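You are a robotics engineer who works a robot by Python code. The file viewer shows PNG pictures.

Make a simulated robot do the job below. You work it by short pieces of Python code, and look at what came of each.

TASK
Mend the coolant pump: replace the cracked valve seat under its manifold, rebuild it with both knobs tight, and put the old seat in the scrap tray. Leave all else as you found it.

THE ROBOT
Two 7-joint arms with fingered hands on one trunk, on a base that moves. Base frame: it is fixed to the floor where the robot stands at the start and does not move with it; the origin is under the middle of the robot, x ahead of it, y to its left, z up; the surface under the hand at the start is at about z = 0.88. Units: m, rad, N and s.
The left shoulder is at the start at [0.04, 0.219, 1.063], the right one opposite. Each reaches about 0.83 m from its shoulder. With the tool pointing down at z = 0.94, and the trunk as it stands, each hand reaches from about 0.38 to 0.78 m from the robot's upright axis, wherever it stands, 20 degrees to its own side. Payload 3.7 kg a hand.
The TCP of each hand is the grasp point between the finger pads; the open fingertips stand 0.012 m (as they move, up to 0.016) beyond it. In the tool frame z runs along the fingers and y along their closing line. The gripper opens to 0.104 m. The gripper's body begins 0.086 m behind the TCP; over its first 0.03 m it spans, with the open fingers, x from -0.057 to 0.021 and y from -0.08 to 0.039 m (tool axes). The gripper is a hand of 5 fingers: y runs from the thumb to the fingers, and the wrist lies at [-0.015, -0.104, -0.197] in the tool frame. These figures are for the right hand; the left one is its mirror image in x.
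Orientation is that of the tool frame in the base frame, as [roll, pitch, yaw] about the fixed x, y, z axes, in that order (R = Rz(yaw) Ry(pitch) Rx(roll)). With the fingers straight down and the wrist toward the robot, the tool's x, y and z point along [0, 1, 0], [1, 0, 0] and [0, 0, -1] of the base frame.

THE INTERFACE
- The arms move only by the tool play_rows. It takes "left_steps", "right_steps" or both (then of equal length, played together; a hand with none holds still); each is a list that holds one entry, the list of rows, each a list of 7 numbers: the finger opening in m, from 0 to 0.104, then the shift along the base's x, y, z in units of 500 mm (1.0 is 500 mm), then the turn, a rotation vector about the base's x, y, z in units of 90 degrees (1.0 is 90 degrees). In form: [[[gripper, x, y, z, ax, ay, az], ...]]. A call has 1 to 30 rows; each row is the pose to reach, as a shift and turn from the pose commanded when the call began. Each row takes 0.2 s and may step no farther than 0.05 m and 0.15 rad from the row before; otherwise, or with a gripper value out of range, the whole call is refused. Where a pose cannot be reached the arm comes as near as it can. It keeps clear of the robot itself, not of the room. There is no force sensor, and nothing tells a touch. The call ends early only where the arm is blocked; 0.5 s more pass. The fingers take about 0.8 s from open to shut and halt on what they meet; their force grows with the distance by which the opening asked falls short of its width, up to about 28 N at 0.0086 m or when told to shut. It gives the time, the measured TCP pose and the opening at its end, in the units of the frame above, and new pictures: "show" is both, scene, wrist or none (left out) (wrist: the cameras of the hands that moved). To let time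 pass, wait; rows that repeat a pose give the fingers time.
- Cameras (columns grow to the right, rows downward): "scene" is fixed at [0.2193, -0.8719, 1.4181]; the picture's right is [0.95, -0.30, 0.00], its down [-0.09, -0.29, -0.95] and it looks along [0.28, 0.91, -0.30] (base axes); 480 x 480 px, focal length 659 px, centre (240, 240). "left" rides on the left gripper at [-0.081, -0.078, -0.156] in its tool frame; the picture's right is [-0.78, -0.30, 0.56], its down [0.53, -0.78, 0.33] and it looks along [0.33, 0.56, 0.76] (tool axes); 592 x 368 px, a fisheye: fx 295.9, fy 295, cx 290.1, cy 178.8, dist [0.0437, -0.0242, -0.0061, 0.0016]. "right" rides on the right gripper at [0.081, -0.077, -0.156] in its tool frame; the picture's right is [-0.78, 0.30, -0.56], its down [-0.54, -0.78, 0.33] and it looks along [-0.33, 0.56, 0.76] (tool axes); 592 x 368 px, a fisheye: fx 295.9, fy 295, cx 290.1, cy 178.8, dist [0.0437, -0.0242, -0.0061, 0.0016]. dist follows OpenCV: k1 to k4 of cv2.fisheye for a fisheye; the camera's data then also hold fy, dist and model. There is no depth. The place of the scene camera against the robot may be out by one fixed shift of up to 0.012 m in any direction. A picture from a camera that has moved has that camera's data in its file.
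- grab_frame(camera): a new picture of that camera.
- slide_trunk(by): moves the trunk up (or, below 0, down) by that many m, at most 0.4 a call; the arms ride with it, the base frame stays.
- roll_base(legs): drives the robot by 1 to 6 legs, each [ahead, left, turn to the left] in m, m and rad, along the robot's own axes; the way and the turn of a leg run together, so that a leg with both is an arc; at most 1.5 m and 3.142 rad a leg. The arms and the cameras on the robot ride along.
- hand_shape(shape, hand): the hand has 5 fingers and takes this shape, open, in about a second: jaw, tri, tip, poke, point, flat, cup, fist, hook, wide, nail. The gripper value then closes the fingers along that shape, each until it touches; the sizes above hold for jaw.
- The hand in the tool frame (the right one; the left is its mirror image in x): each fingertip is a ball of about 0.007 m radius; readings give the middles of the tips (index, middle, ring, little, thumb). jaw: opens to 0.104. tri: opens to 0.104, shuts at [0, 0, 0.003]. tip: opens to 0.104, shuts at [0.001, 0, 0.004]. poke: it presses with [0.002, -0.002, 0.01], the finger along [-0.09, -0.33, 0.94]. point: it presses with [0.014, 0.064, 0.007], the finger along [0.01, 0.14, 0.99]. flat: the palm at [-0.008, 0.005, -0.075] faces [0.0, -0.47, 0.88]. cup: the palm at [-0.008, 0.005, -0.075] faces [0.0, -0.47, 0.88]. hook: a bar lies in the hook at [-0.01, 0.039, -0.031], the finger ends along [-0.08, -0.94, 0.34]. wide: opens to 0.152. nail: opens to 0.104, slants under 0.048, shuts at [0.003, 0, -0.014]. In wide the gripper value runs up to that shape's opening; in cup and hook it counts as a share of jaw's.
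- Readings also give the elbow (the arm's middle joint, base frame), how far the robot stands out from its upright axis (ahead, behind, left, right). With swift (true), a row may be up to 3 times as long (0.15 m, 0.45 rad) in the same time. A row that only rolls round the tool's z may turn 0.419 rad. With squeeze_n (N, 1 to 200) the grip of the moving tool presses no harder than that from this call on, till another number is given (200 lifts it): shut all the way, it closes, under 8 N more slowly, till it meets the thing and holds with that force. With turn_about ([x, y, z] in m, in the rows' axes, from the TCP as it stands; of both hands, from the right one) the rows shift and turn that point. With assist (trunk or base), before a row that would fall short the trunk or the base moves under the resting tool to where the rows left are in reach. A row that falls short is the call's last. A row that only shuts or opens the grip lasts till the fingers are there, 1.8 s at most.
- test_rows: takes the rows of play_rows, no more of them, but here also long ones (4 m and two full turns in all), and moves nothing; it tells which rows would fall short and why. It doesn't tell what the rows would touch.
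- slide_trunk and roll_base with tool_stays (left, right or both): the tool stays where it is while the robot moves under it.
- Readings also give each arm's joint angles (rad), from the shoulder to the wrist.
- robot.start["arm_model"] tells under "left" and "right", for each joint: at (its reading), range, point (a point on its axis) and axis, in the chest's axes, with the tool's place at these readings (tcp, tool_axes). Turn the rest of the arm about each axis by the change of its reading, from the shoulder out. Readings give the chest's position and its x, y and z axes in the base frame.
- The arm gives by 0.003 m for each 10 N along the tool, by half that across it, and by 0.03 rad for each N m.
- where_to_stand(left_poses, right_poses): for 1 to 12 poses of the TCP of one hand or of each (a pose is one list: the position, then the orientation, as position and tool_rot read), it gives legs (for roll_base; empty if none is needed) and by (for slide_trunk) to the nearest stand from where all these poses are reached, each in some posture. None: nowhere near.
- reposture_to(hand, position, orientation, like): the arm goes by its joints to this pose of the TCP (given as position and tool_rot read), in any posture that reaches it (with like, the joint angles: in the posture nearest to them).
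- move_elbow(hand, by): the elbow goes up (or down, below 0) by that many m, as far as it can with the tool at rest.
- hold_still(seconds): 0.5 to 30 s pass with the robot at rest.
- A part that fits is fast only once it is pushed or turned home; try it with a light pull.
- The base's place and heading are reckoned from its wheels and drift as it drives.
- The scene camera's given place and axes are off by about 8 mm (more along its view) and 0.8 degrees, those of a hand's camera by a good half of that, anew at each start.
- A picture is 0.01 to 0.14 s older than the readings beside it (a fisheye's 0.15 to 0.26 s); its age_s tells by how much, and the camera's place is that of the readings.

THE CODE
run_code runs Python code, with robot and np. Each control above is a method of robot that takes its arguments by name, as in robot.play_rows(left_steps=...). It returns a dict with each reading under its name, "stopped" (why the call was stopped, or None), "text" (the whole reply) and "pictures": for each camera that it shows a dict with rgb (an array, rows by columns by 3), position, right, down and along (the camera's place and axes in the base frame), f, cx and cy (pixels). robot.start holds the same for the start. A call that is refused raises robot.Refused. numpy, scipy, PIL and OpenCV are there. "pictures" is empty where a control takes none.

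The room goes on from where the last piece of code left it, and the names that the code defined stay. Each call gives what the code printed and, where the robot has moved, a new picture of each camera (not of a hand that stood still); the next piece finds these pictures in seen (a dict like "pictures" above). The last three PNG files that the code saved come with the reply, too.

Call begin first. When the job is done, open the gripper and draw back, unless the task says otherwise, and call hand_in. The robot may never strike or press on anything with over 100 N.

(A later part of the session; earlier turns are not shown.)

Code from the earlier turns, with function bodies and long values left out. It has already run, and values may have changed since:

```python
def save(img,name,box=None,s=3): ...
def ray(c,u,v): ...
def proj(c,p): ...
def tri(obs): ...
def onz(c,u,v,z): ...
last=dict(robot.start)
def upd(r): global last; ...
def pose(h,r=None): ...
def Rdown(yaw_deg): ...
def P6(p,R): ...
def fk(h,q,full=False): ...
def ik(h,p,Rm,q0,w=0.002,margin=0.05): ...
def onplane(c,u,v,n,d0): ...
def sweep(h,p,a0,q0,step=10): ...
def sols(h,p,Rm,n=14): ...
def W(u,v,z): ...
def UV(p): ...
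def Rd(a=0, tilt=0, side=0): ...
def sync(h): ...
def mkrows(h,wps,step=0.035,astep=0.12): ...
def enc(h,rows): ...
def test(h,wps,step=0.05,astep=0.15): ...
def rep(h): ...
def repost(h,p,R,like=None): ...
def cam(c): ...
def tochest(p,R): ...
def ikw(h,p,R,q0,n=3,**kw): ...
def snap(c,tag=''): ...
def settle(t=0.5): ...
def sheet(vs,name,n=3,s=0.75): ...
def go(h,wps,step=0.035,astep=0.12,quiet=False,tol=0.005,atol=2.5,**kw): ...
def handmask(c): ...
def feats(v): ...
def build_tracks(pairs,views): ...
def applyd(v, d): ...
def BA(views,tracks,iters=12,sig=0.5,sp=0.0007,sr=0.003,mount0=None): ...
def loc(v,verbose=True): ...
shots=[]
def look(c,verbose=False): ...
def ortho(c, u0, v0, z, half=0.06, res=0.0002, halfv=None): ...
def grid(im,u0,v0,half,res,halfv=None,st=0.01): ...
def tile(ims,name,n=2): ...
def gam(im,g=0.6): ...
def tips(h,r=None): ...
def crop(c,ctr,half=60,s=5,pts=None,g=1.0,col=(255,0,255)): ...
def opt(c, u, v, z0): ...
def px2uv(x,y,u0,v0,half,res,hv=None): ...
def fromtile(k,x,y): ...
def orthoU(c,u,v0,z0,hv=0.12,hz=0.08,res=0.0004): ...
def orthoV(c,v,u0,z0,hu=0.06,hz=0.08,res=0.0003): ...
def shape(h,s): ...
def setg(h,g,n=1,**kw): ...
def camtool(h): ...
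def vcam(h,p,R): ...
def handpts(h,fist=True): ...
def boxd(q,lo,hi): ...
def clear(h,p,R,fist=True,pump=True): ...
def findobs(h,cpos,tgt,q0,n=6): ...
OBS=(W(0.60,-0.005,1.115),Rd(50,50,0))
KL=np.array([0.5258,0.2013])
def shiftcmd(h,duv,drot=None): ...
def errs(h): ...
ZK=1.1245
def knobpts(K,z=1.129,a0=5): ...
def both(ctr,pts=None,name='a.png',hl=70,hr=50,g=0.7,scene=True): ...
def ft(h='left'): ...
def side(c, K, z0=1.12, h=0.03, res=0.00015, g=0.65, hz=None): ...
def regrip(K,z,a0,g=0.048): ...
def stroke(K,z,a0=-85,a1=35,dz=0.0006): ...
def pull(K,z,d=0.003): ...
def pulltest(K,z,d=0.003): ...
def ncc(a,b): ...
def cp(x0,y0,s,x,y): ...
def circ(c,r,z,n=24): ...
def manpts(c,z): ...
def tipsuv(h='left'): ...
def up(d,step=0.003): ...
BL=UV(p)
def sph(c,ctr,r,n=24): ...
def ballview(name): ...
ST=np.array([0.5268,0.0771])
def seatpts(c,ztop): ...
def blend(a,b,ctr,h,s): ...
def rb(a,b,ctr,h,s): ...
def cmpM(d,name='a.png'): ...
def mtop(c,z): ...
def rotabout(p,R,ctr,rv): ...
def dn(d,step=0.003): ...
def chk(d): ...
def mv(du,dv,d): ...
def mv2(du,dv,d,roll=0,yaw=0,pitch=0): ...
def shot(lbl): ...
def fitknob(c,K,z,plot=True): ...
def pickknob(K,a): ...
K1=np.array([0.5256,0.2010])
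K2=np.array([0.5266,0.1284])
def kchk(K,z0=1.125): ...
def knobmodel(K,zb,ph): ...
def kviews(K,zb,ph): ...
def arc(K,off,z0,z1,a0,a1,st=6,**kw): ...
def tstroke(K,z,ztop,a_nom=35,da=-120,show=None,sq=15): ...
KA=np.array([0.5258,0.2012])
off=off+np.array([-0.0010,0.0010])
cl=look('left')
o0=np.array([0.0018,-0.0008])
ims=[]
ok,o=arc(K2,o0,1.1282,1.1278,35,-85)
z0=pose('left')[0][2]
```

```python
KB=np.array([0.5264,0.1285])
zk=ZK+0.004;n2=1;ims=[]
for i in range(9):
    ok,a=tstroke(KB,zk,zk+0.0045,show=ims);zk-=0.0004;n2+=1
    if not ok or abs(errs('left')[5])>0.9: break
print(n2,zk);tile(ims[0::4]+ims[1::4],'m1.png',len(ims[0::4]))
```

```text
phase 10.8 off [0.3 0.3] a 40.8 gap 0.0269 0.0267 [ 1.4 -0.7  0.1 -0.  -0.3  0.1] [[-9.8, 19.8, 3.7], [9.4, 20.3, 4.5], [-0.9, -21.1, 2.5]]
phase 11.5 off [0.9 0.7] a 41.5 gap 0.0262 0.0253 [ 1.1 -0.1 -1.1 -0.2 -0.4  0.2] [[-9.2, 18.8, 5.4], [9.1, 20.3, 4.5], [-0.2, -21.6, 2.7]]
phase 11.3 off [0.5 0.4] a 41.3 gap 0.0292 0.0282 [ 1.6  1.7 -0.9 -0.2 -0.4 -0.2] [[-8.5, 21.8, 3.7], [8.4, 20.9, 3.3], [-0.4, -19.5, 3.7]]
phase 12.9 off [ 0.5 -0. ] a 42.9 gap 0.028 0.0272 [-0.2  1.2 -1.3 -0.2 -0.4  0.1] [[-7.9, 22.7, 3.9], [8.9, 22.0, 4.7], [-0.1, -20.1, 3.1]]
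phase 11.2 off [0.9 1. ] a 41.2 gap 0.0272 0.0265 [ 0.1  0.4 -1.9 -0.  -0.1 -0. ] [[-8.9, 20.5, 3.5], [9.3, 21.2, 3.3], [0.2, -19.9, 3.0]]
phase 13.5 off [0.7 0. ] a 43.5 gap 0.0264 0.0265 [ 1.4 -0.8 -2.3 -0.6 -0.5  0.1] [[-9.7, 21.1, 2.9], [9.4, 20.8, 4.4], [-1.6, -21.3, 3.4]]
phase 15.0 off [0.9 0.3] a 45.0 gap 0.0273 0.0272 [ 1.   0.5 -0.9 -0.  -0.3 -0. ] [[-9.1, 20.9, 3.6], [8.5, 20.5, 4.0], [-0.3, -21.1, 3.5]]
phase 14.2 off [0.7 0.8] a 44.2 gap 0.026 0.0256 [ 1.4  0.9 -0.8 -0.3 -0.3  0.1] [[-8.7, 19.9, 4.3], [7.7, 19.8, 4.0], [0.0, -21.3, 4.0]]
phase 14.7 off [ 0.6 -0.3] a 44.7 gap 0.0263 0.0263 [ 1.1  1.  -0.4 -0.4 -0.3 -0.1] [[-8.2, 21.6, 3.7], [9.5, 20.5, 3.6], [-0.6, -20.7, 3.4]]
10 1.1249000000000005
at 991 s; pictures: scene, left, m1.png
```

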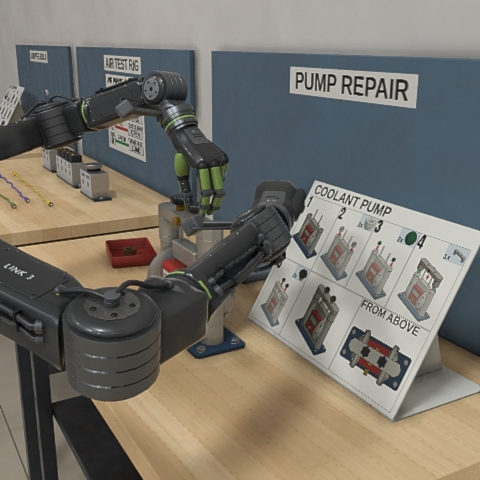

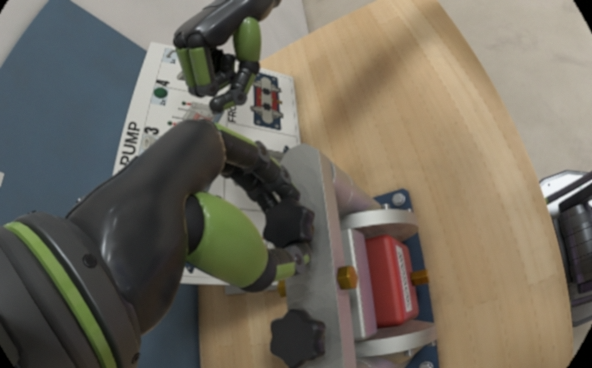

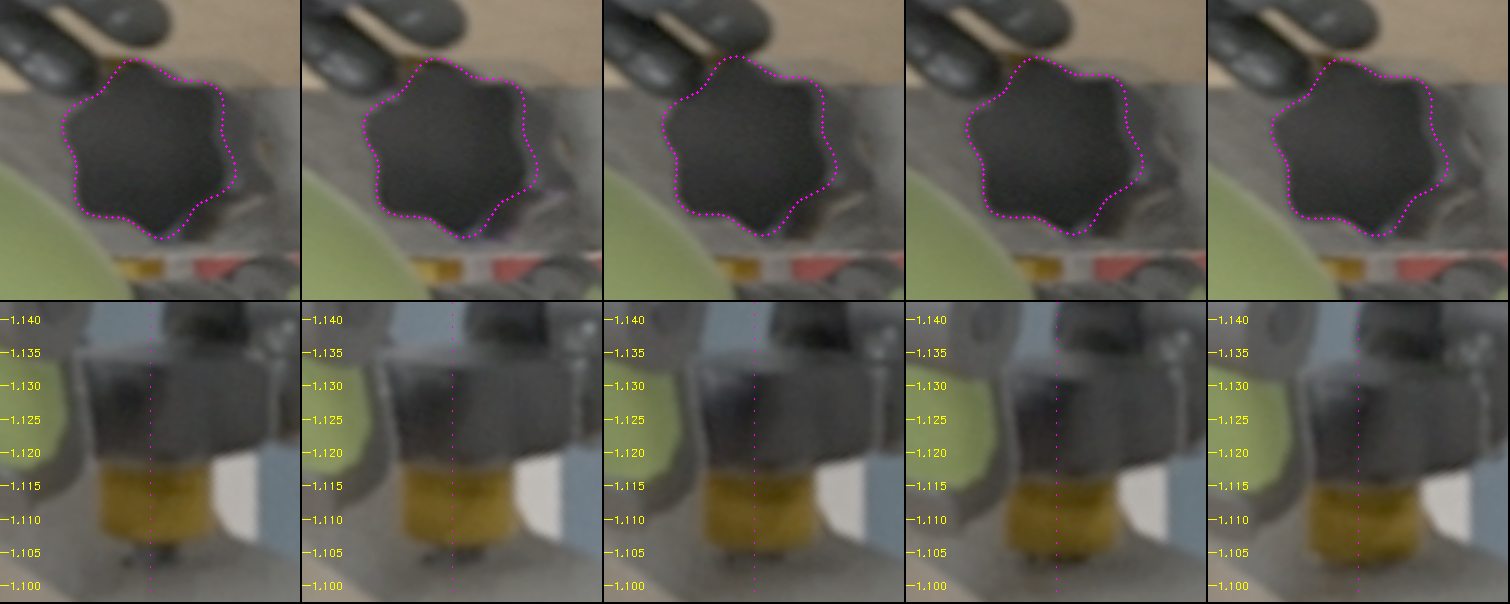

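```python
def prep(K,z,a_nom=35,sq=200):
    setg('left',0.048,2)
    go('left',[(W(*K,z),Rd(a_nom),None)],astep=0.14,quiet=True);settle()
    c=look('left');k,ph,im=fitknob(c,K,z+0.0045)
    a=a_nom+((ph+30-a_nom+30)%60-30)
    go('left',[(W(*K,z),Rd(a),None)],astep=0.14,quiet=True)
    g=setg('left',0.0,2,squeeze_n=sq);print('phase %.1f a %.1f gap'%(ph,a),g,ft());return a,ph
def fine(K,z,a,n=8,st=15,lim=1.0):
    ims=[];out=a
    for i in range(1,n+1):
        out=a-st*i
        ok=go('left',[(W(*K,z),Rd(out),None)],astep=0.07,atol=8,quiet=True);settle();e=errs('left');c=look('left')
        ims.append(crop(c,(288,228),40,4,None,0.5));print(i*st,e.round(2),last['left_finger_gap'],ft())
        if not ok or e[5]>lim: break
    tile(ims,'m1.png',4);return out
a,ph=prep(KB,1.1249);aend=fine(KB,1.1247,a)
```

```text
phase 14.5 a 44.5 gap 0.0239 [[-7.5, 21.3, 4.0], [7.7, 20.7, 3.5], [0.1, -19.3, 3.6]]
15 [-0.76  1.38 -0.8   0.39 -0.01  0.44] 0.0238 [[-7.5, 21.3, 4.0], [7.7, 20.7, 3.5], [-1.2, -20.0, 3.0]]
30 [-0.78  0.26 -1.1   0.4  -0.04 -0.03] 0.0236 [[-7.5, 21.3, 4.0], [9.5, 21.3, 3.8], [0.1, -20.2, 3.2]]
45 [-0.41  0.08 -1.2   0.38 -0.14 -0.22] 0.0236 [[-7.5, 21.3, 4.0], [9.0, 19.6, 4.2], [0.1, -19.7, 1.6]]
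60 [ 0.98  0.93 -1.    0.27 -0.23  0.29] 0.0236 [[-7.5, 21.3, 4.0], [9.0, 19.6, 4.2], [0.1, -19.7, 1.6]]
75 [ 1.14  0.69 -1.    0.22 -0.23  0.33] 0.0236 [[-7.5, 21.3, 4.0], [9.0, 19.6, 4.2], [1.0, -19.6, 1.8]]
90 [ 1.02  0.62 -1.2  -0.15 -0.42  0.32] 0.0237 [[-8.9, 20.0, 3.5], [9.0, 19.6, 4.2], [1.0, -19.6, 1.8]]
105 [ 1.32  0.56 -1.2   0.1  -0.06  0.2 ] 0.0236 [[-8.9, 20.0, 3.5], [9.0, 19.6, 4.2], [1.0, -19.6, 1.8]]
120 [ 1.2   0.48 -1.2  -0.11 -0.24  0.13] 0.0236 [[-8.9, 20.0, 3.5], [9.0, 19.6, 4.2], [1.0, -19.6, 1.8]]
at 1012 s; pictures: scene, left, m1.png
```

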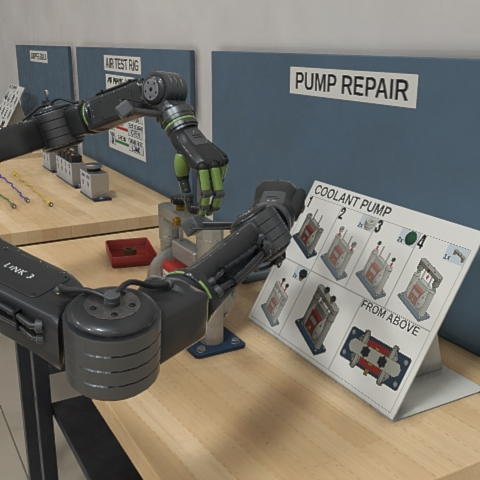

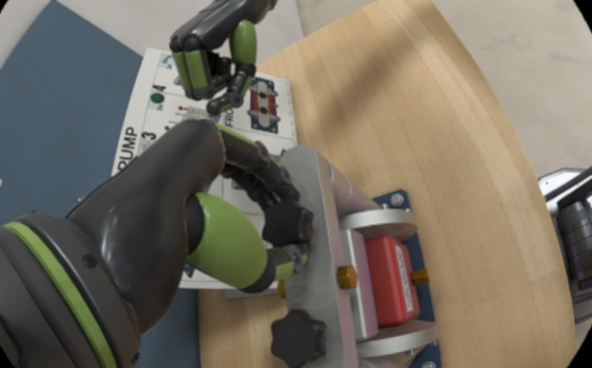

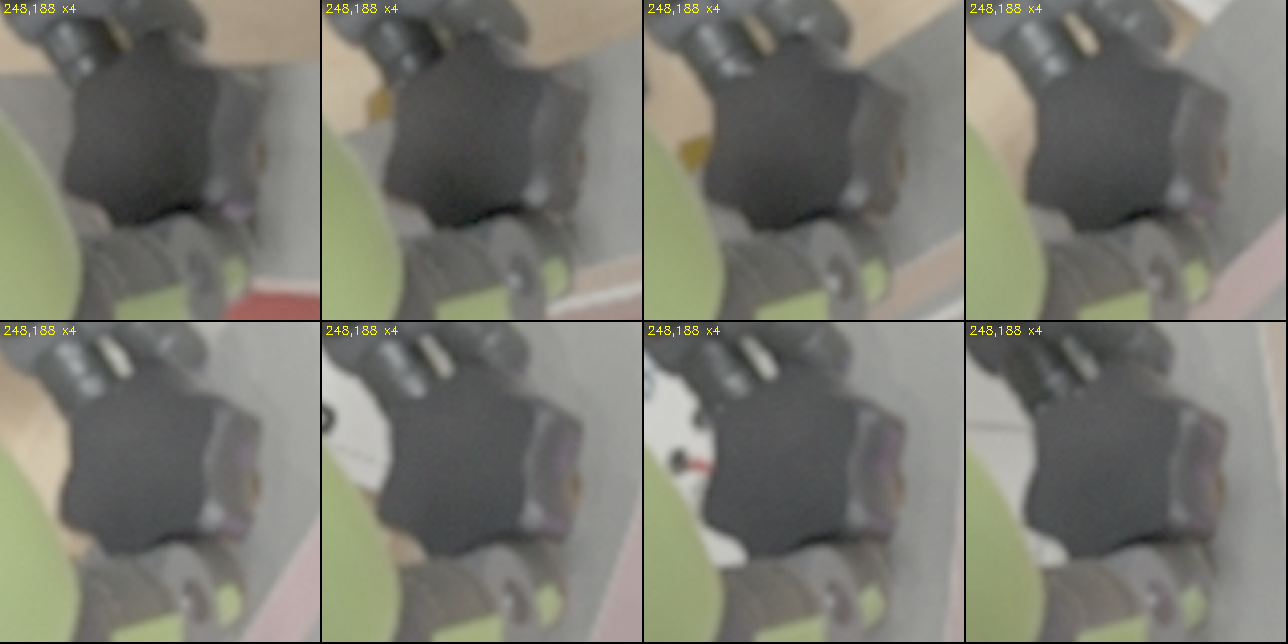

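```python
a,ph=prep(KB,1.1245);aend=fine(KB,1.1243,a,lim=0.8)
```

```text
phase 14.2 a 44.2 gap 0.0228 [[-9.2, 20.0, 3.8], [9.0, 19.6, 4.6], [0.6, -20.2, 3.2]]
15 [-0.82  1.59 -0.3   0.31 -0.01  0.08] 0.0233 [[-7.7, 21.1, 3.8], [10.4, 19.9, 3.8], [0.4, -20.1, 1.7]]
30 [-0.69  2.28 -0.2   0.4  -0.17  0.01] 0.0219 [[-9.9, 19.6, 3.8], [9.0, 21.3, 4.8], [0.7, -19.6, 2.3]]
45 [ 1.32  0.56 -0.8   0.32 -0.15  0.06] 0.023 [[-7.3, 19.7, 3.8], [7.7, 19.7, 3.9], [0.5, -20.7, 3.0]]
60 [ 1.44  0.64 -0.9   0.2  -0.39  0.05] 0.0229 [[-7.3, 19.7, 3.8], [7.7, 19.7, 3.9], [0.1, -19.7, 2.7]]
75 [ 1.46  0.22 -0.8   0.04 -0.23  0.15] 0.0229 [[-7.3, 19.7, 3.8], [7.7, 19.7, 3.9], [0.2, -19.5, 1.7]]
90 [ 1.63  0.09 -0.8   0.1  -0.25  0.2 ] 0.0226 [[-7.3, 19.7, 3.8], [7.7, 19.7, 3.9], [0.2, -19.5, 1.7]]
105 [ 0.81  0.05 -0.1  -0.3  -0.41 -0.1 ] 0.0224 [[-7.3, 19.7, 3.8], [7.7, 19.7, 3.9], [1.3, -20.9, 2.1]]
120 [ 1.18 -0.13 -0.1  -0.22 -0.55 -0.  ] 0.0224 [[-9.2, 19.3, 4.1], [7.7, 19.7, 3.9], [0.5, -21.2, 3.4]]
at 1034 s; pictures: scene, m1.png
```

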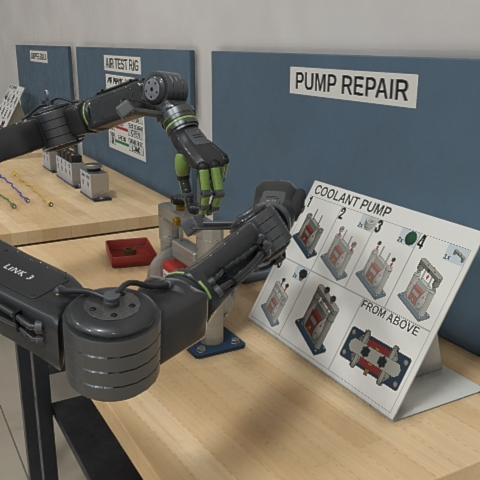

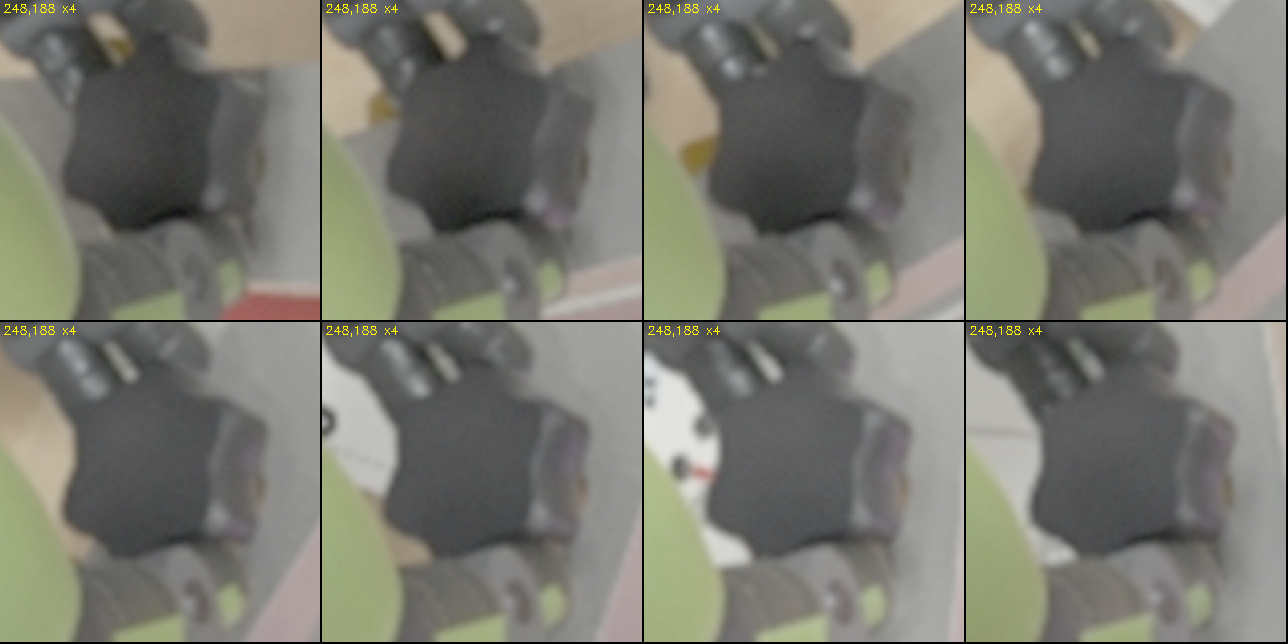

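```python
a,ph=prep(KB,1.1243);aend=fine(KB,1.1243,a,n=12,st=10,lim=0.7)
```

```text
phase 14.2 a 44.2 gap 0.0218 [[-9.8, 19.7, 3.9], [7.9, 19.5, 4.5], [-0.7, -21.6, 2.0]]
10 [ 1.51  1.54 -0.1   0.31  0.02  0.21] 0.0215 [[-9.8, 19.7, 3.9], [7.9, 19.5, 4.5], [-1.0, -20.8, 1.0]]
20 [ 1.41  1.56  0.    0.2  -0.18  0.18] 0.0214 [[-9.8, 19.7, 3.9], [7.9, 19.5, 4.5], [-1.0, -20.8, 1.0]]
30 [ 1.55  1.22 -0.1   0.21 -0.44  0.21] 0.0218 [[-7.5, 20.3, 3.5], [7.9, 19.5, 4.5], [-1.2, -21.0, 2.0]]
40 [ 1.73  1.09 -0.1   0.16 -0.35  0.59] 0.0219 [[-7.3, 20.3, 3.8], [9.7, 18.6, 3.8], [-0.9, -20.7, 1.9]]
50 [ 0.36  0.34  0.4  -0.01 -0.44  0.56] 0.0214 [[-8.4, 19.9, 3.3], [8.0, 19.5, 3.9], [-0.3, -20.8, 1.7]]
60 [ 0.32  0.65  0.4  -0.22 -0.65  0.19] 0.0216 [[-8.4, 19.9, 3.3], [8.0, 19.5, 3.9], [-0.1, -19.0, 2.0]]
70 [ 0.24  0.26  0.4   0.2  -0.38  0.39] 0.0209 [[-12.1, 19.1, 4.2], [8.3, 20.4, 3.9], [-0.4, -19.9, 1.7]]
80 [-0.23 -0.56 -0.9  -0.18 -0.4   0.65] 0.0213 [[-9.4, 18.8, 4.5], [8.8, 18.2, 4.6], [-1.7, -20.5, 2.2]]
90 [-0.01 -0.5  -0.9   0.15 -0.49  0.39] 0.0212 [[-10.3, 18.0, 3.6], [9.0, 17.8, 4.2], [-1.2, -21.2, 1.8]]
100 [-0.88 -0.74 -0.9  -0.1  -0.35  0.43] 0.0212 [[-8.2, 18.6, 4.0], [9.0, 17.8, 4.2], [-0.8, -19.6, 2.3]]
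110 [ 0.36 -1.19 -0.8  -0.22 -0.44  0.69] 0.021 [[-8.2, 18.6, 4.0], [9.4, 19.0, 4.4], [-0.8, -19.6, 2.3]]
120 [ 0.3  -0.97 -0.8  -0.29 -0.14  0.89] 0.021 [[-9.3, 18.4, 4.3], [8.7, 18.2, 4.2], [-0.8, -19.6, 2.3]]
at 1059 s; pictures: scene, m1.png
```

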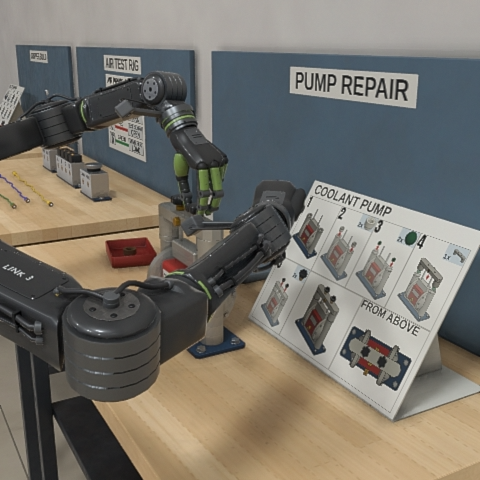

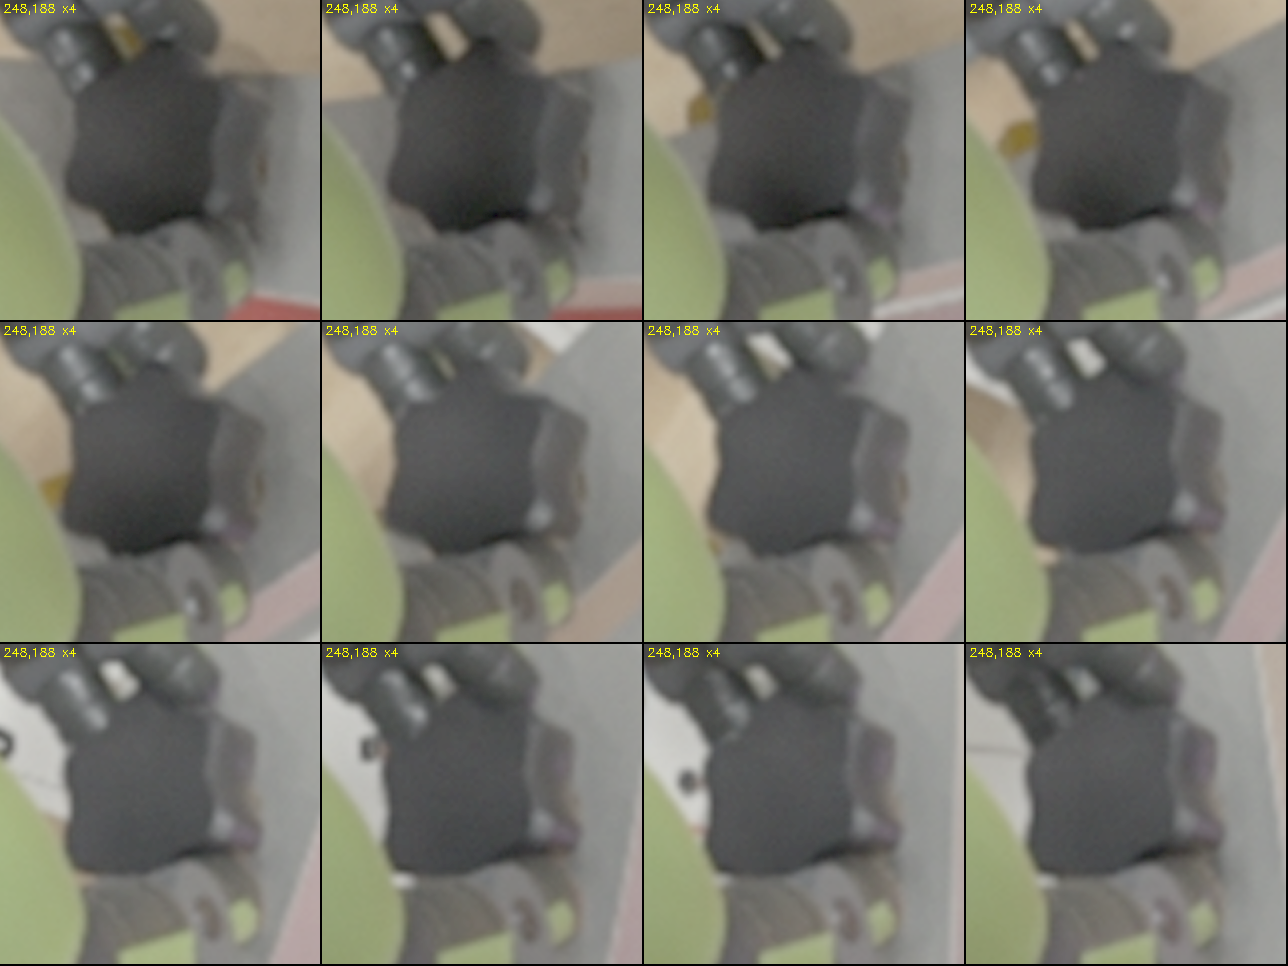

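```python
setg('left',0.048,2)
go('left',[(W(*KB,1.16),None,None),(W(*KA,1.16),Rd(-20),None),(W(*KA,1.15),Rd(35),None)],astep=0.14)
go('left',[(W(*KA,1.1249),None,None)],step=0.008)
ims=[]
ok,a=tstroke(KA,1.1249,1.1294,show=ims,sq=200)
a,ph=prep(KA,1.1245);aend=fine(KA,1.1243,a,lim=0.8)
```

```text
left uvz [0.5249 0.2017 1.1491] err mm [-0.9  0.5 -0.9] rot err deg [ 0.02 -0.02 -0.07] gap 0.0489 q [ 2.15  0.22 -1.74  1.59  1.52 -1.76  1.88] t 1064.6
left uvz [0.525  0.2022 1.1249] err mm [-0.8  1.   0. ] rot err deg [-0.02 -0.06 -0.07] gap 0.0489 q [ 2.11  0.23 -1.76  1.63  1.48 -1.73  1.92] t 1065.7
phase 24.0 off [0.2 0.9] a 54.0 gap 0.0261 0.0246 [ 0.2  3.6  0.   0.1 -0.6  0. ] [[-9.0, 21.3, 3.4], [9.4, 21.1, 3.1], [-0.8, -19.3, 2.8]]
phase 24.3 a 54.3 gap 0.0248 [[-8.4, 22.0, 3.8], [8.4, 21.5, 3.7], [-0.2, -18.0, 3.3]]
15 [-0.19  1.67 -0.3   0.28  0.29 -0.13] 0.0242 [[-8.8, 21.6, 4.7], [8.4, 21.5, 3.7], [2.0, -18.3, 2.4]]
30 [-0.73  0.96 -0.3   0.34 -0.08  0.15] 0.0242 [[-8.8, 21.6, 4.7], [8.4, 21.5, 3.7], [2.0, -18.3, 2.4]]
45 [-0.89  1.71 -0.3   0.4  -0.25 -0.04] 0.0239 [[-9.5, 20.8, 3.9], [7.8, 22.4, 3.5], [0.6, -18.3, 3.1]]
60 [-0.11  2.06 -0.8   0.49 -0.27  0.24] 0.0233 [[-9.5, 20.8, 3.9], [7.8, 22.4, 3.5], [0.6, -18.3, 3.1]]
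75 [-0.24  1.38 -0.4   0.37 -0.21  0.05] 0.0231 [[-9.5, 20.8, 3.9], [7.6, 21.1, 3.8], [-1.5, -19.2, 3.7]]
90 [ 0.19  1.5  -0.6   0.05 -0.31  0.1 ] 0.0231 [[-9.5, 20.8, 3.9], [7.6, 21.1, 3.8], [-1.5, -19.2, 3.7]]
105 [ 0.68  1.91 -1.3  -0.16 -0.28 -0.2 ] 0.0231 [[-9.5, 20.8, 3.9], [7.6, 21.1, 3.8], [-1.0, -19.7, 3.5]]
120 [ 0.56  1.83 -1.4  -0.22 -0.44 -0.04] 0.023 [[-9.5, 20.8, 3.9], [9.6, 21.3, 3.9], [-0.1, -18.6, 2.4]]
at 1096 s; pictures: scene, left, m1.png
```

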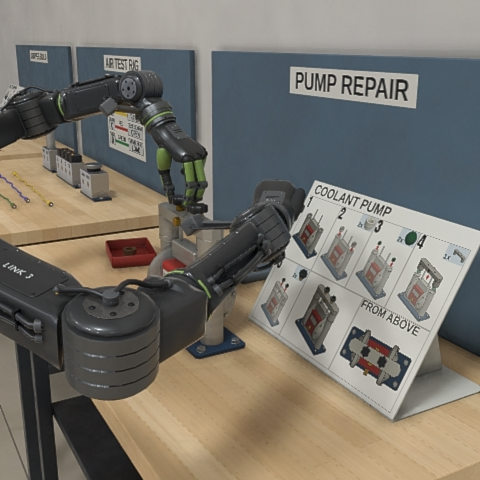

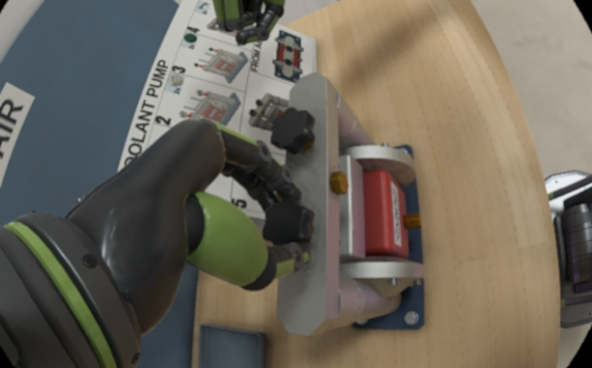

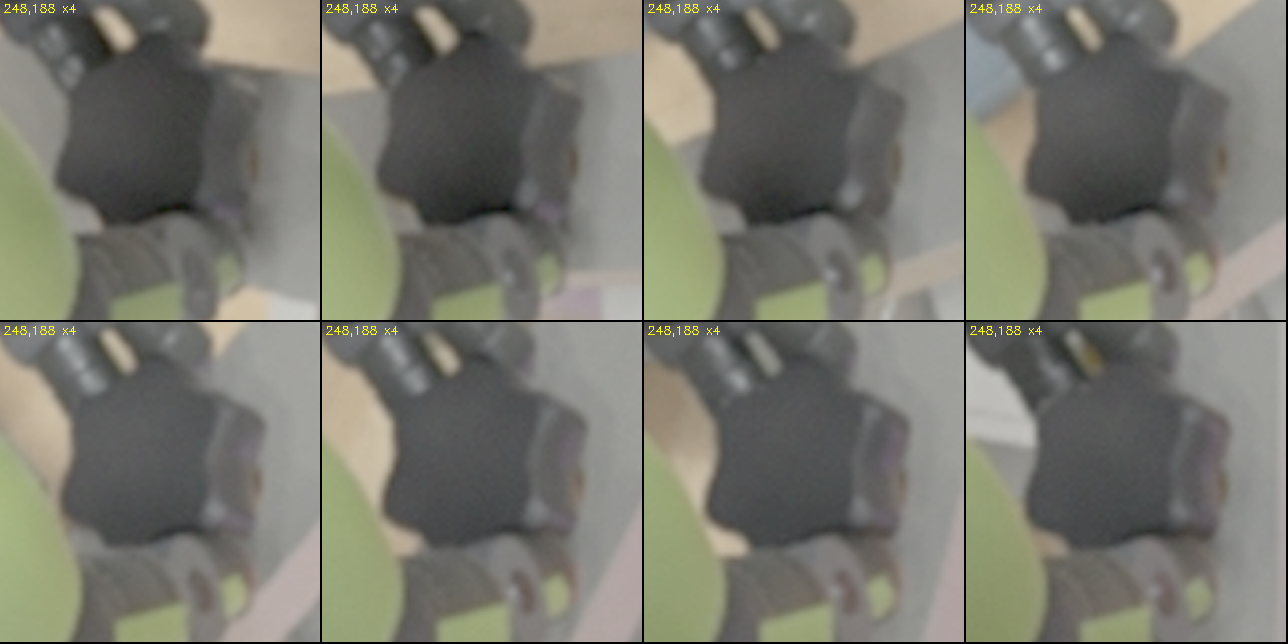

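```python
a,ph=prep(KA,1.1243);aend=fine(KA,1.1243,a,n=12,st=10,lim=1.1)
```

```text
phase 23.9 a 53.9 gap 0.026 [[-8.8, 23.2, 3.8], [7.8, 22.9, 2.8], [0.4, -17.8, 1.8]]
10 [-1.28 -0.25 -0.3   0.16  0.17  0.25] 0.0258 [[-8.8, 23.2, 3.8], [7.8, 22.9, 2.8], [-0.2, -18.4, 3.1]]
20 [-1.28 -0.25 -0.7   0.39  0.02 -0.12] 0.0258 [[-8.8, 23.2, 3.8], [10.6, 23.1, 3.8], [1.9, -17.8, 3.0]]
30 [-1.26  0.36 -0.7   0.37  0.08  0.08] 0.0259 [[-8.8, 23.2, 3.8], [10.6, 23.1, 3.8], [0.9, -17.8, 3.0]]
40 [-1.36  0.88 -1.4   0.45 -0.02  0.  ] 0.0258 [[-9.2, 21.7, 4.4], [10.0, 21.5, 2.8], [0.9, -17.8, 3.0]]
50 [-1.26  1.37 -1.4   0.21  0.09 -0.03] 0.0253 [[-9.2, 21.7, 4.4], [10.0, 21.5, 2.8], [-0.6, -17.8, 3.0]]
60 [-1.28  1.28 -1.1   0.41 -0.11  0.35] 0.0253 [[-9.2, 21.7, 4.4], [10.0, 21.5, 2.8], [-0.6, -17.8, 3.0]]
70 [-1.2   1.67 -1.    0.16 -0.16  0.61] 0.0252 [[-9.2, 21.7, 4.4], [10.0, 21.5, 2.8], [-0.6, -17.8, 3.0]]
80 [-1.68  2.37 -0.4   0.07 -0.17  0.3 ] 0.0251 [[-8.5, 22.2, 4.4], [9.4, 22.0, 3.0], [-0.6, -17.8, 3.0]]
90 [-1.4   2.73 -0.4   0.04 -0.05  0.21] 0.0248 [[-8.5, 22.2, 4.4], [9.4, 22.0, 3.0], [-0.6, -17.8, 3.0]]
100 [-1.05  3.98 -1.7  -0.07  0.    0.76] 0.0247 [[-8.5, 22.2, 4.4], [8.7, 20.8, 3.2], [-1.0, -18.6, 3.0]]
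110 [-0.7   4.22 -1.7   0.1  -0.23  0.39] 0.0247 [[-8.8, 22.2, 4.6], [7.5, 21.0, 2.9], [-1.0, -18.6, 3.0]]
120 [ 0.17  2.42 -1.6   0.12  0.09  0.76] 0.0247 [[-9.1, 21.4, 4.0], [7.5, 21.0, 2.9], [-1.0, -18.6, 3.0]]
at 1123 s; pictures: scene, m1.png
```

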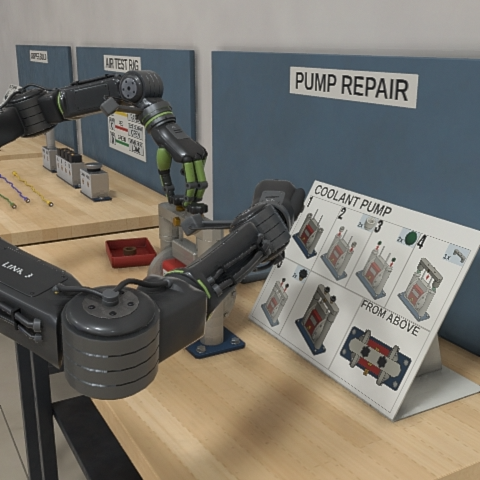

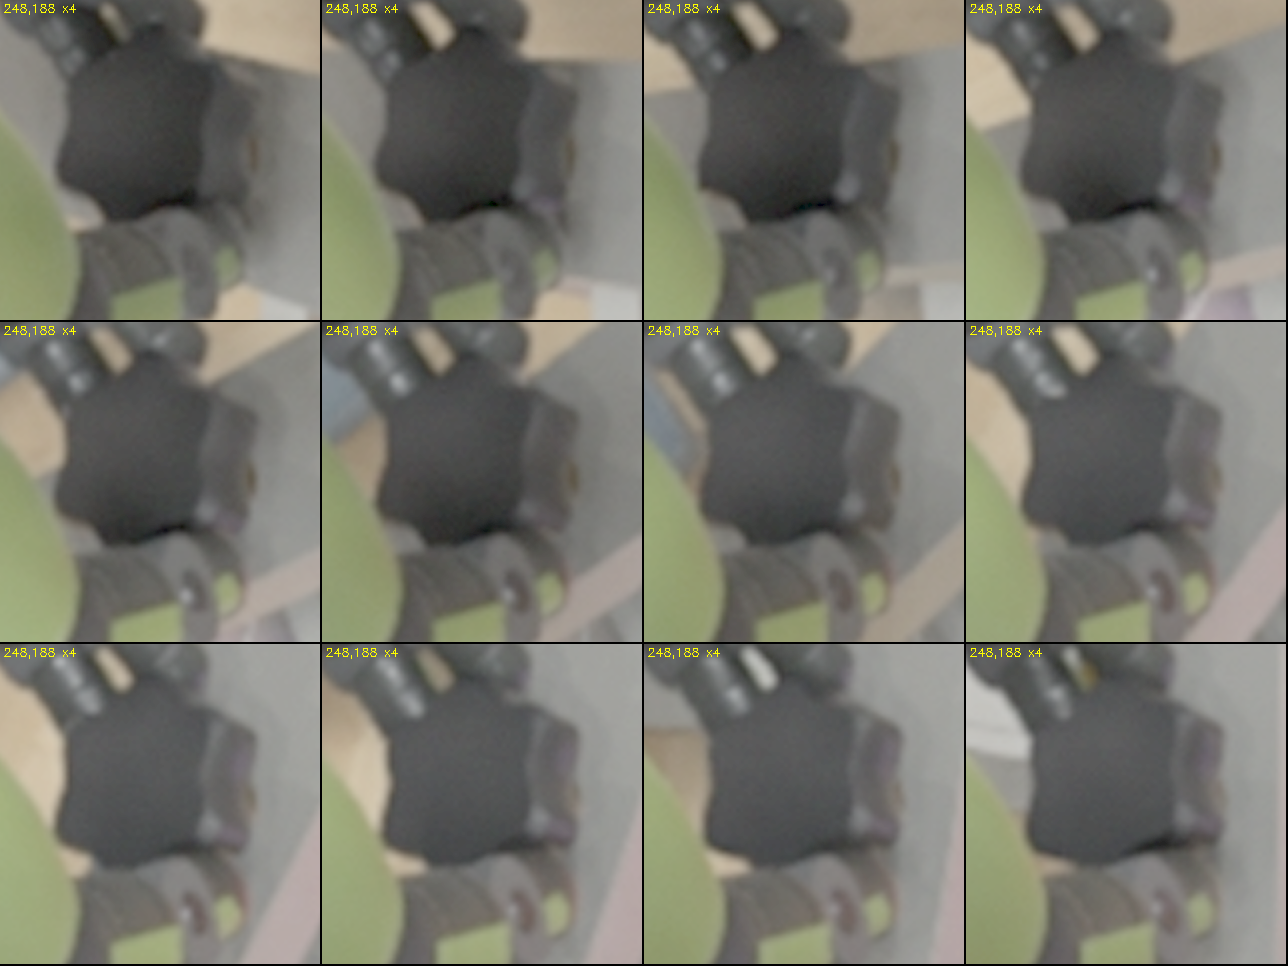

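```python
a,ph=prep(KA,1.1240,a_nom=20);aend=fine(KA,1.1240,a,n=4,st=10,lim=1.5)
setg('left',0.048,2);settle();c=look('left');k,ph2,im=fitknob(c,KA,1.1285);print('phase before',ph,'after',ph2,'hand turned',a-aend,'knob turned',(ph-ph2)%60)
```

```text
phase 31.6 a 1.6 gap 0.022 [[-9.5, 19.8, 4.3], [8.4, 21.2, 4.8], [-0.1, -19.7, 2.7]]
10 [-1.24  0.45 -2.2   0.29 -0.13  0.37] 0.0221 [[-9.5, 19.8, 4.3], [8.6, 19.9, 3.3], [-3.8, -18.7, 2.7]]
20 [-0.93  0.49 -2.4   0.13 -0.34  0.8 ] 0.0214 [[-8.8, 19.5, 4.0], [9.6, 18.8, 3.7], [-4.6, -18.5, 3.0]]
30 [-1.32  0.57 -1.7   0.05 -0.05  0.77] 0.0217 [[-9.5, 17.9, 3.3], [9.6, 18.8, 3.7], [-2.6, -20.0, 3.0]]
40 [-1.54  1.02 -1.7  -0.14 -0.29  0.8 ] 0.0218 [[-9.5, 17.9, 3.3], [9.6, 18.8, 3.7], [-3.4, -18.4, 3.6]]
phase before 31.594166994212472 after 11.844462405040591 hand turned 40.0 knob turned 19.74970458917188
at 1139 s; pictures: scene, left, m1.png
```

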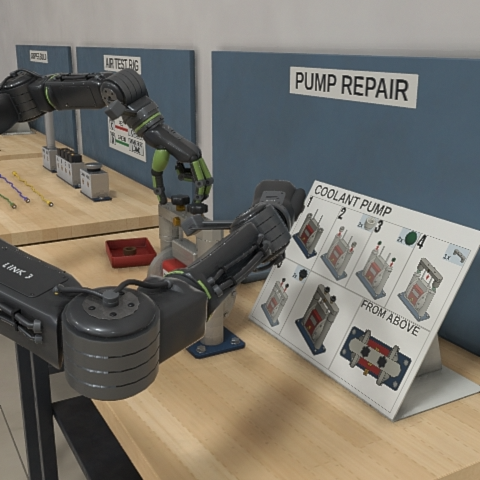

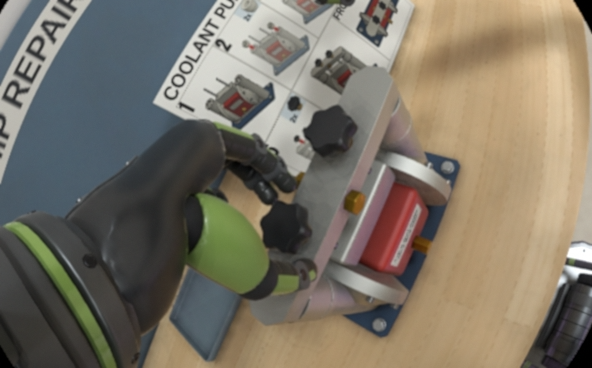

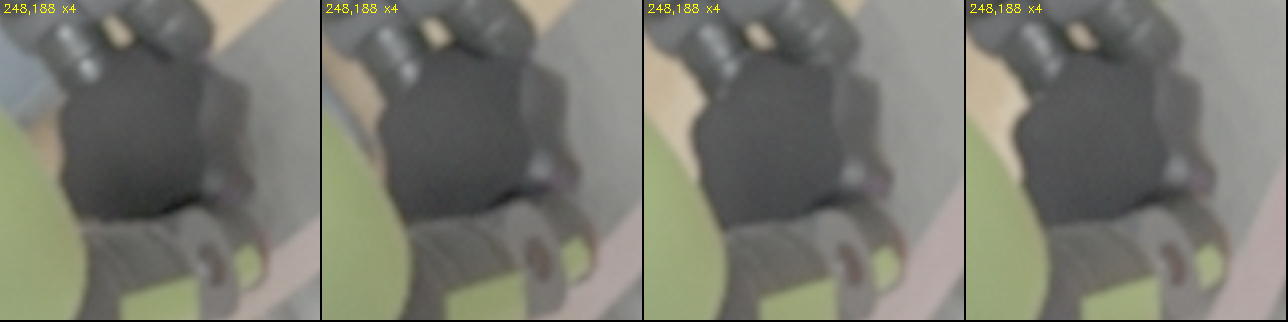

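```python
def trial(K,n=5,a_nom=20,lim=1.6):
    a,ph=prep(K,1.1240,a_nom=a_nom);aend=fine(K,1.1240,a,n=n,st=10,lim=lim)
    setg('left',0.048,2);settle();c=look('left');k,ph2,im=fitknob(c,K,1.1285);d=(ph-ph2+10)%60-10
    print('phase before %.1f after %.1f hand turned %.0f knob turned %.1f'%(ph,ph2,a-aend,d));return d
d=trial(KA,5)
```

```text
phase 12.0 a 42.0 gap 0.0272 [[-8.1, 23.2, 2.8], [9.3, 23.2, 3.2], [0.5, -18.0, 2.3]]
10 [-2.05  1.53 -1.3   0.23  0.26  0.39] 0.0246 [[-8.5, 23.6, 4.4], [10.7, 21.2, 3.6], [-2.8, -17.9, 2.2]]
20 [-2.26  0.45 -0.5   0.32  0.03  0.36] 0.0242 [[-9.7, 21.0, 4.7], [10.8, 19.8, 2.9], [-4.3, -16.4, 3.6]]
30 [-2.34  0.57 -0.3   0.34 -0.07  0.96] 0.0242 [[-9.7, 21.0, 4.7], [10.0, 20.1, 3.5], [-4.4, -17.2, 2.6]]
40 [-2.32  0.67 -0.3   0.29  0.03  1.11] 0.0242 [[-9.1, 21.6, 3.0], [10.0, 20.1, 3.5], [-5.2, -16.8, 2.6]]
50 [-2.26  0.96 -0.3   0.41 -0.06  1.31] 0.024 [[-7.7, 20.3, 3.0], [10.0, 20.1, 3.5], [-6.6, -16.8, 3.2]]
phase before 12.0 after 52.9 hand turned 50 knob turned 19.0
at 1154 s; pictures: scene, left, m1.png
```

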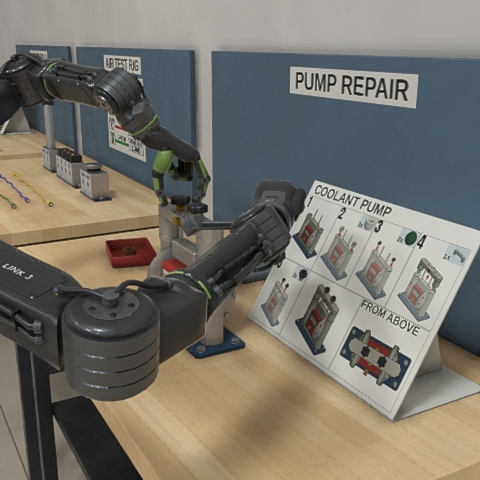

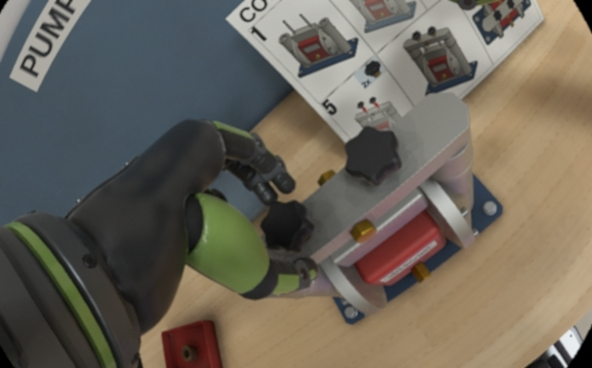

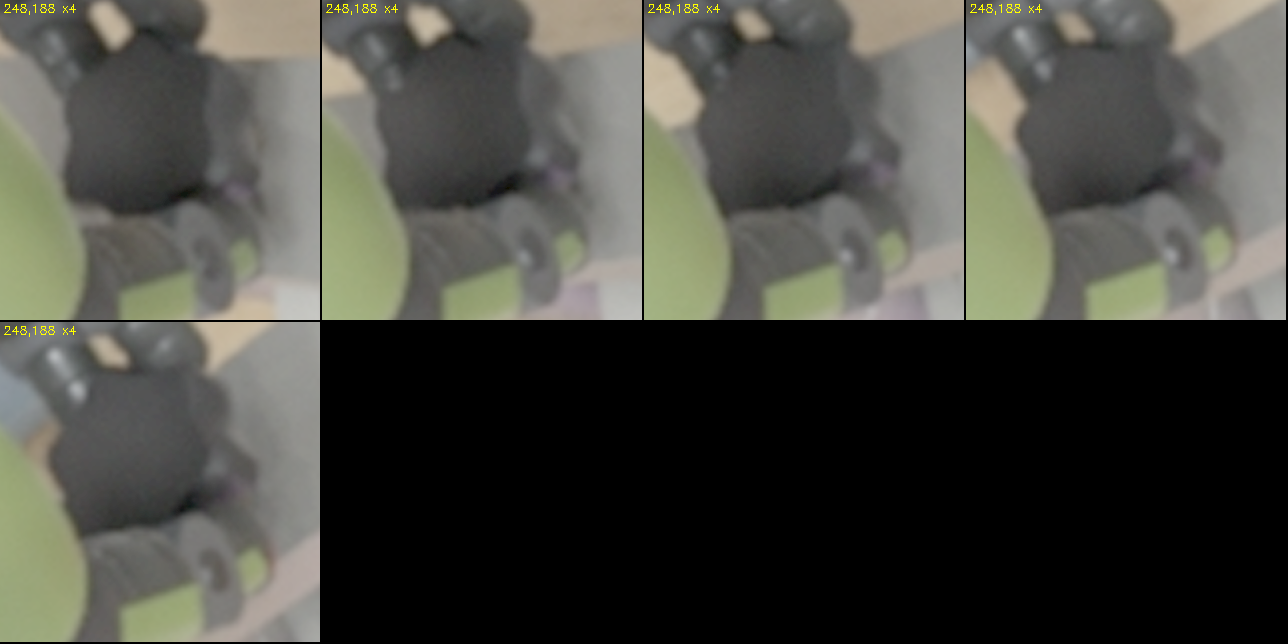

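```python
go('left',[(W(*KA,1.16),None,None),(W(*KB,1.16),Rd(20),None)],astep=0.14)
go('left',[(W(*KB,1.1245),None,None)],step=0.008)
d=trial(KB,5,lim=1.25)
```

```text
left uvz [0.5246 0.129  1.1588] err mm [-1.8  0.5 -1.2] rot err deg [0.19 0.01 0.21] gap 0.0475 q [ 2.22  0.07 -1.79  1.48  1.59 -1.57  1.69] t 1155.6
left uvz [0.5249 0.1312 1.1234] err mm [-1.5  2.7 -1.1] rot err deg [0.03 0.06 0.04] gap 0.0475 q [ 2.17  0.08 -1.82  1.54  1.53 -1.53  1.76] t 1157.0
phase 28.3 a -1.7 gap 0.0244 [[-8.0, 20.7, 3.4], [8.7, 21.0, 4.8], [-0.3, -19.1, 2.7]]
10 [-0.09  0.63  0.2   0.28 -0.32  0.34] 0.0241 [[-8.5, 22.0, 4.5], [9.5, 19.3, 3.0], [-3.1, -20.1, 2.4]]
20 [-0.88  0.28 -0.5   0.36 -0.27  0.42] 0.0232 [[-9.1, 19.2, 3.6], [10.5, 19.2, 3.7], [-2.5, -19.9, 2.1]]
30 [-0.52  0.   -1.    0.2  -0.29  0.51] 0.0231 [[-9.2, 18.9, 3.1], [10.5, 19.2, 3.7], [-2.5, -19.9, 2.1]]
40 [-0.58  0.22 -1.    0.23 -0.17  0.89] 0.0231 [[-10.0, 17.8, 2.3], [10.5, 19.2, 3.7], [-2.5, -19.9, 2.1]]
50 [ 0.06  0.4  -0.9   0.1   0.03  0.97] 0.0225 [[-9.3, 18.4, 2.7], [9.8, 19.0, 3.1], [-4.3, -19.1, 1.1]]
phase before 28.3 after 4.6 hand turned 50 knob turned 23.7
at 1171 s; pictures: scene, left, m1.png
```

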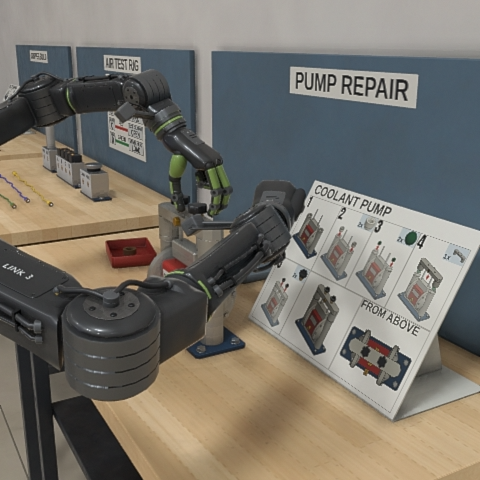

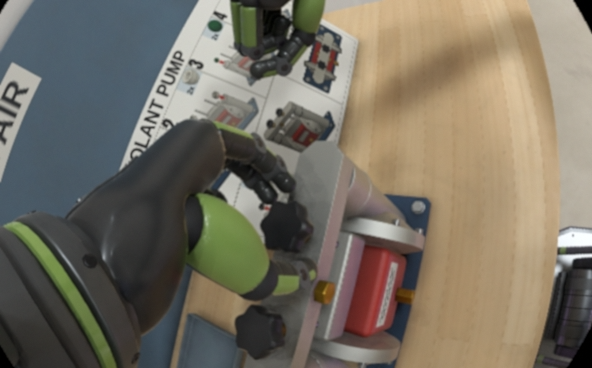

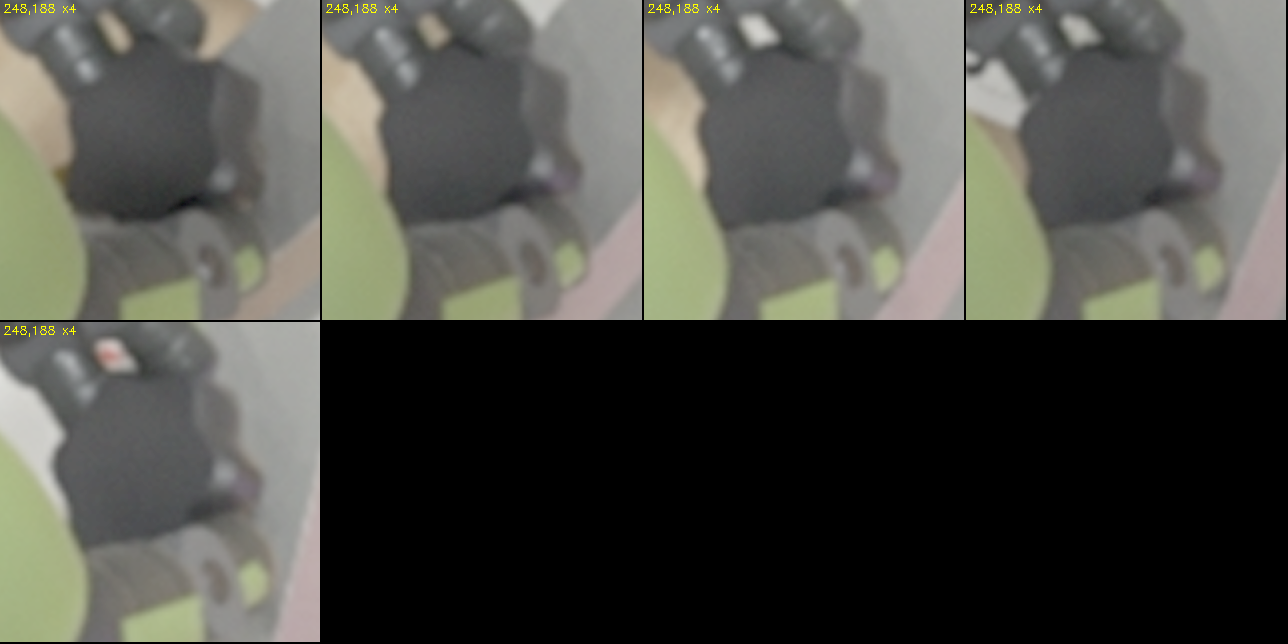

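```python
go('left',[(W(*KB,1.17),None,None),(W(*KL,1.19),Rd(-25),None)],step=0.015);settle()
cl,cr=look('left',True),look('right',True)
first=[s for s in shots if s['cam']=='right' and np.linalg.norm(s['tcp']['right'][0]-OBS[0])<0.005][0]
tile([side(first,K2,1.115,0.025,0.000125),side(cr,K2,1.115,0.025,0.000125),side(first,K1,1.115,0.025,0.000125),side(cr,K1,1.115,0.025,0.000125)],'m1.png',4)
tile([side(first,ST,1.06,0.03,0.00015),side(cr,ST,1.06,0.03,0.00015),side(first,BL[:2],1.06,0.03,0.00015),side(cr,BL[:2],1.06,0.03,0.00015)],'m2.png',4)
```

```text
left uvz [0.5247 0.2018 1.1904] err mm [-1.1  0.5  0.4] rot err deg [-0.03 -0.38  0.12] gap 0.0486 q [ 2.16  0.51 -1.66  1.69  1.65 -1.24  0.81] t 1173.1
loc left 284 med 0.23 [-0.6 -0.3 -0.  -0.9  1.1  0.1]
loc right 111 med 0.53 [-0.4 -1.4  0.3 -0.4 -0.3  1.8]
at 1174 s; pictures: scene, left, m1.png, m2.png
```

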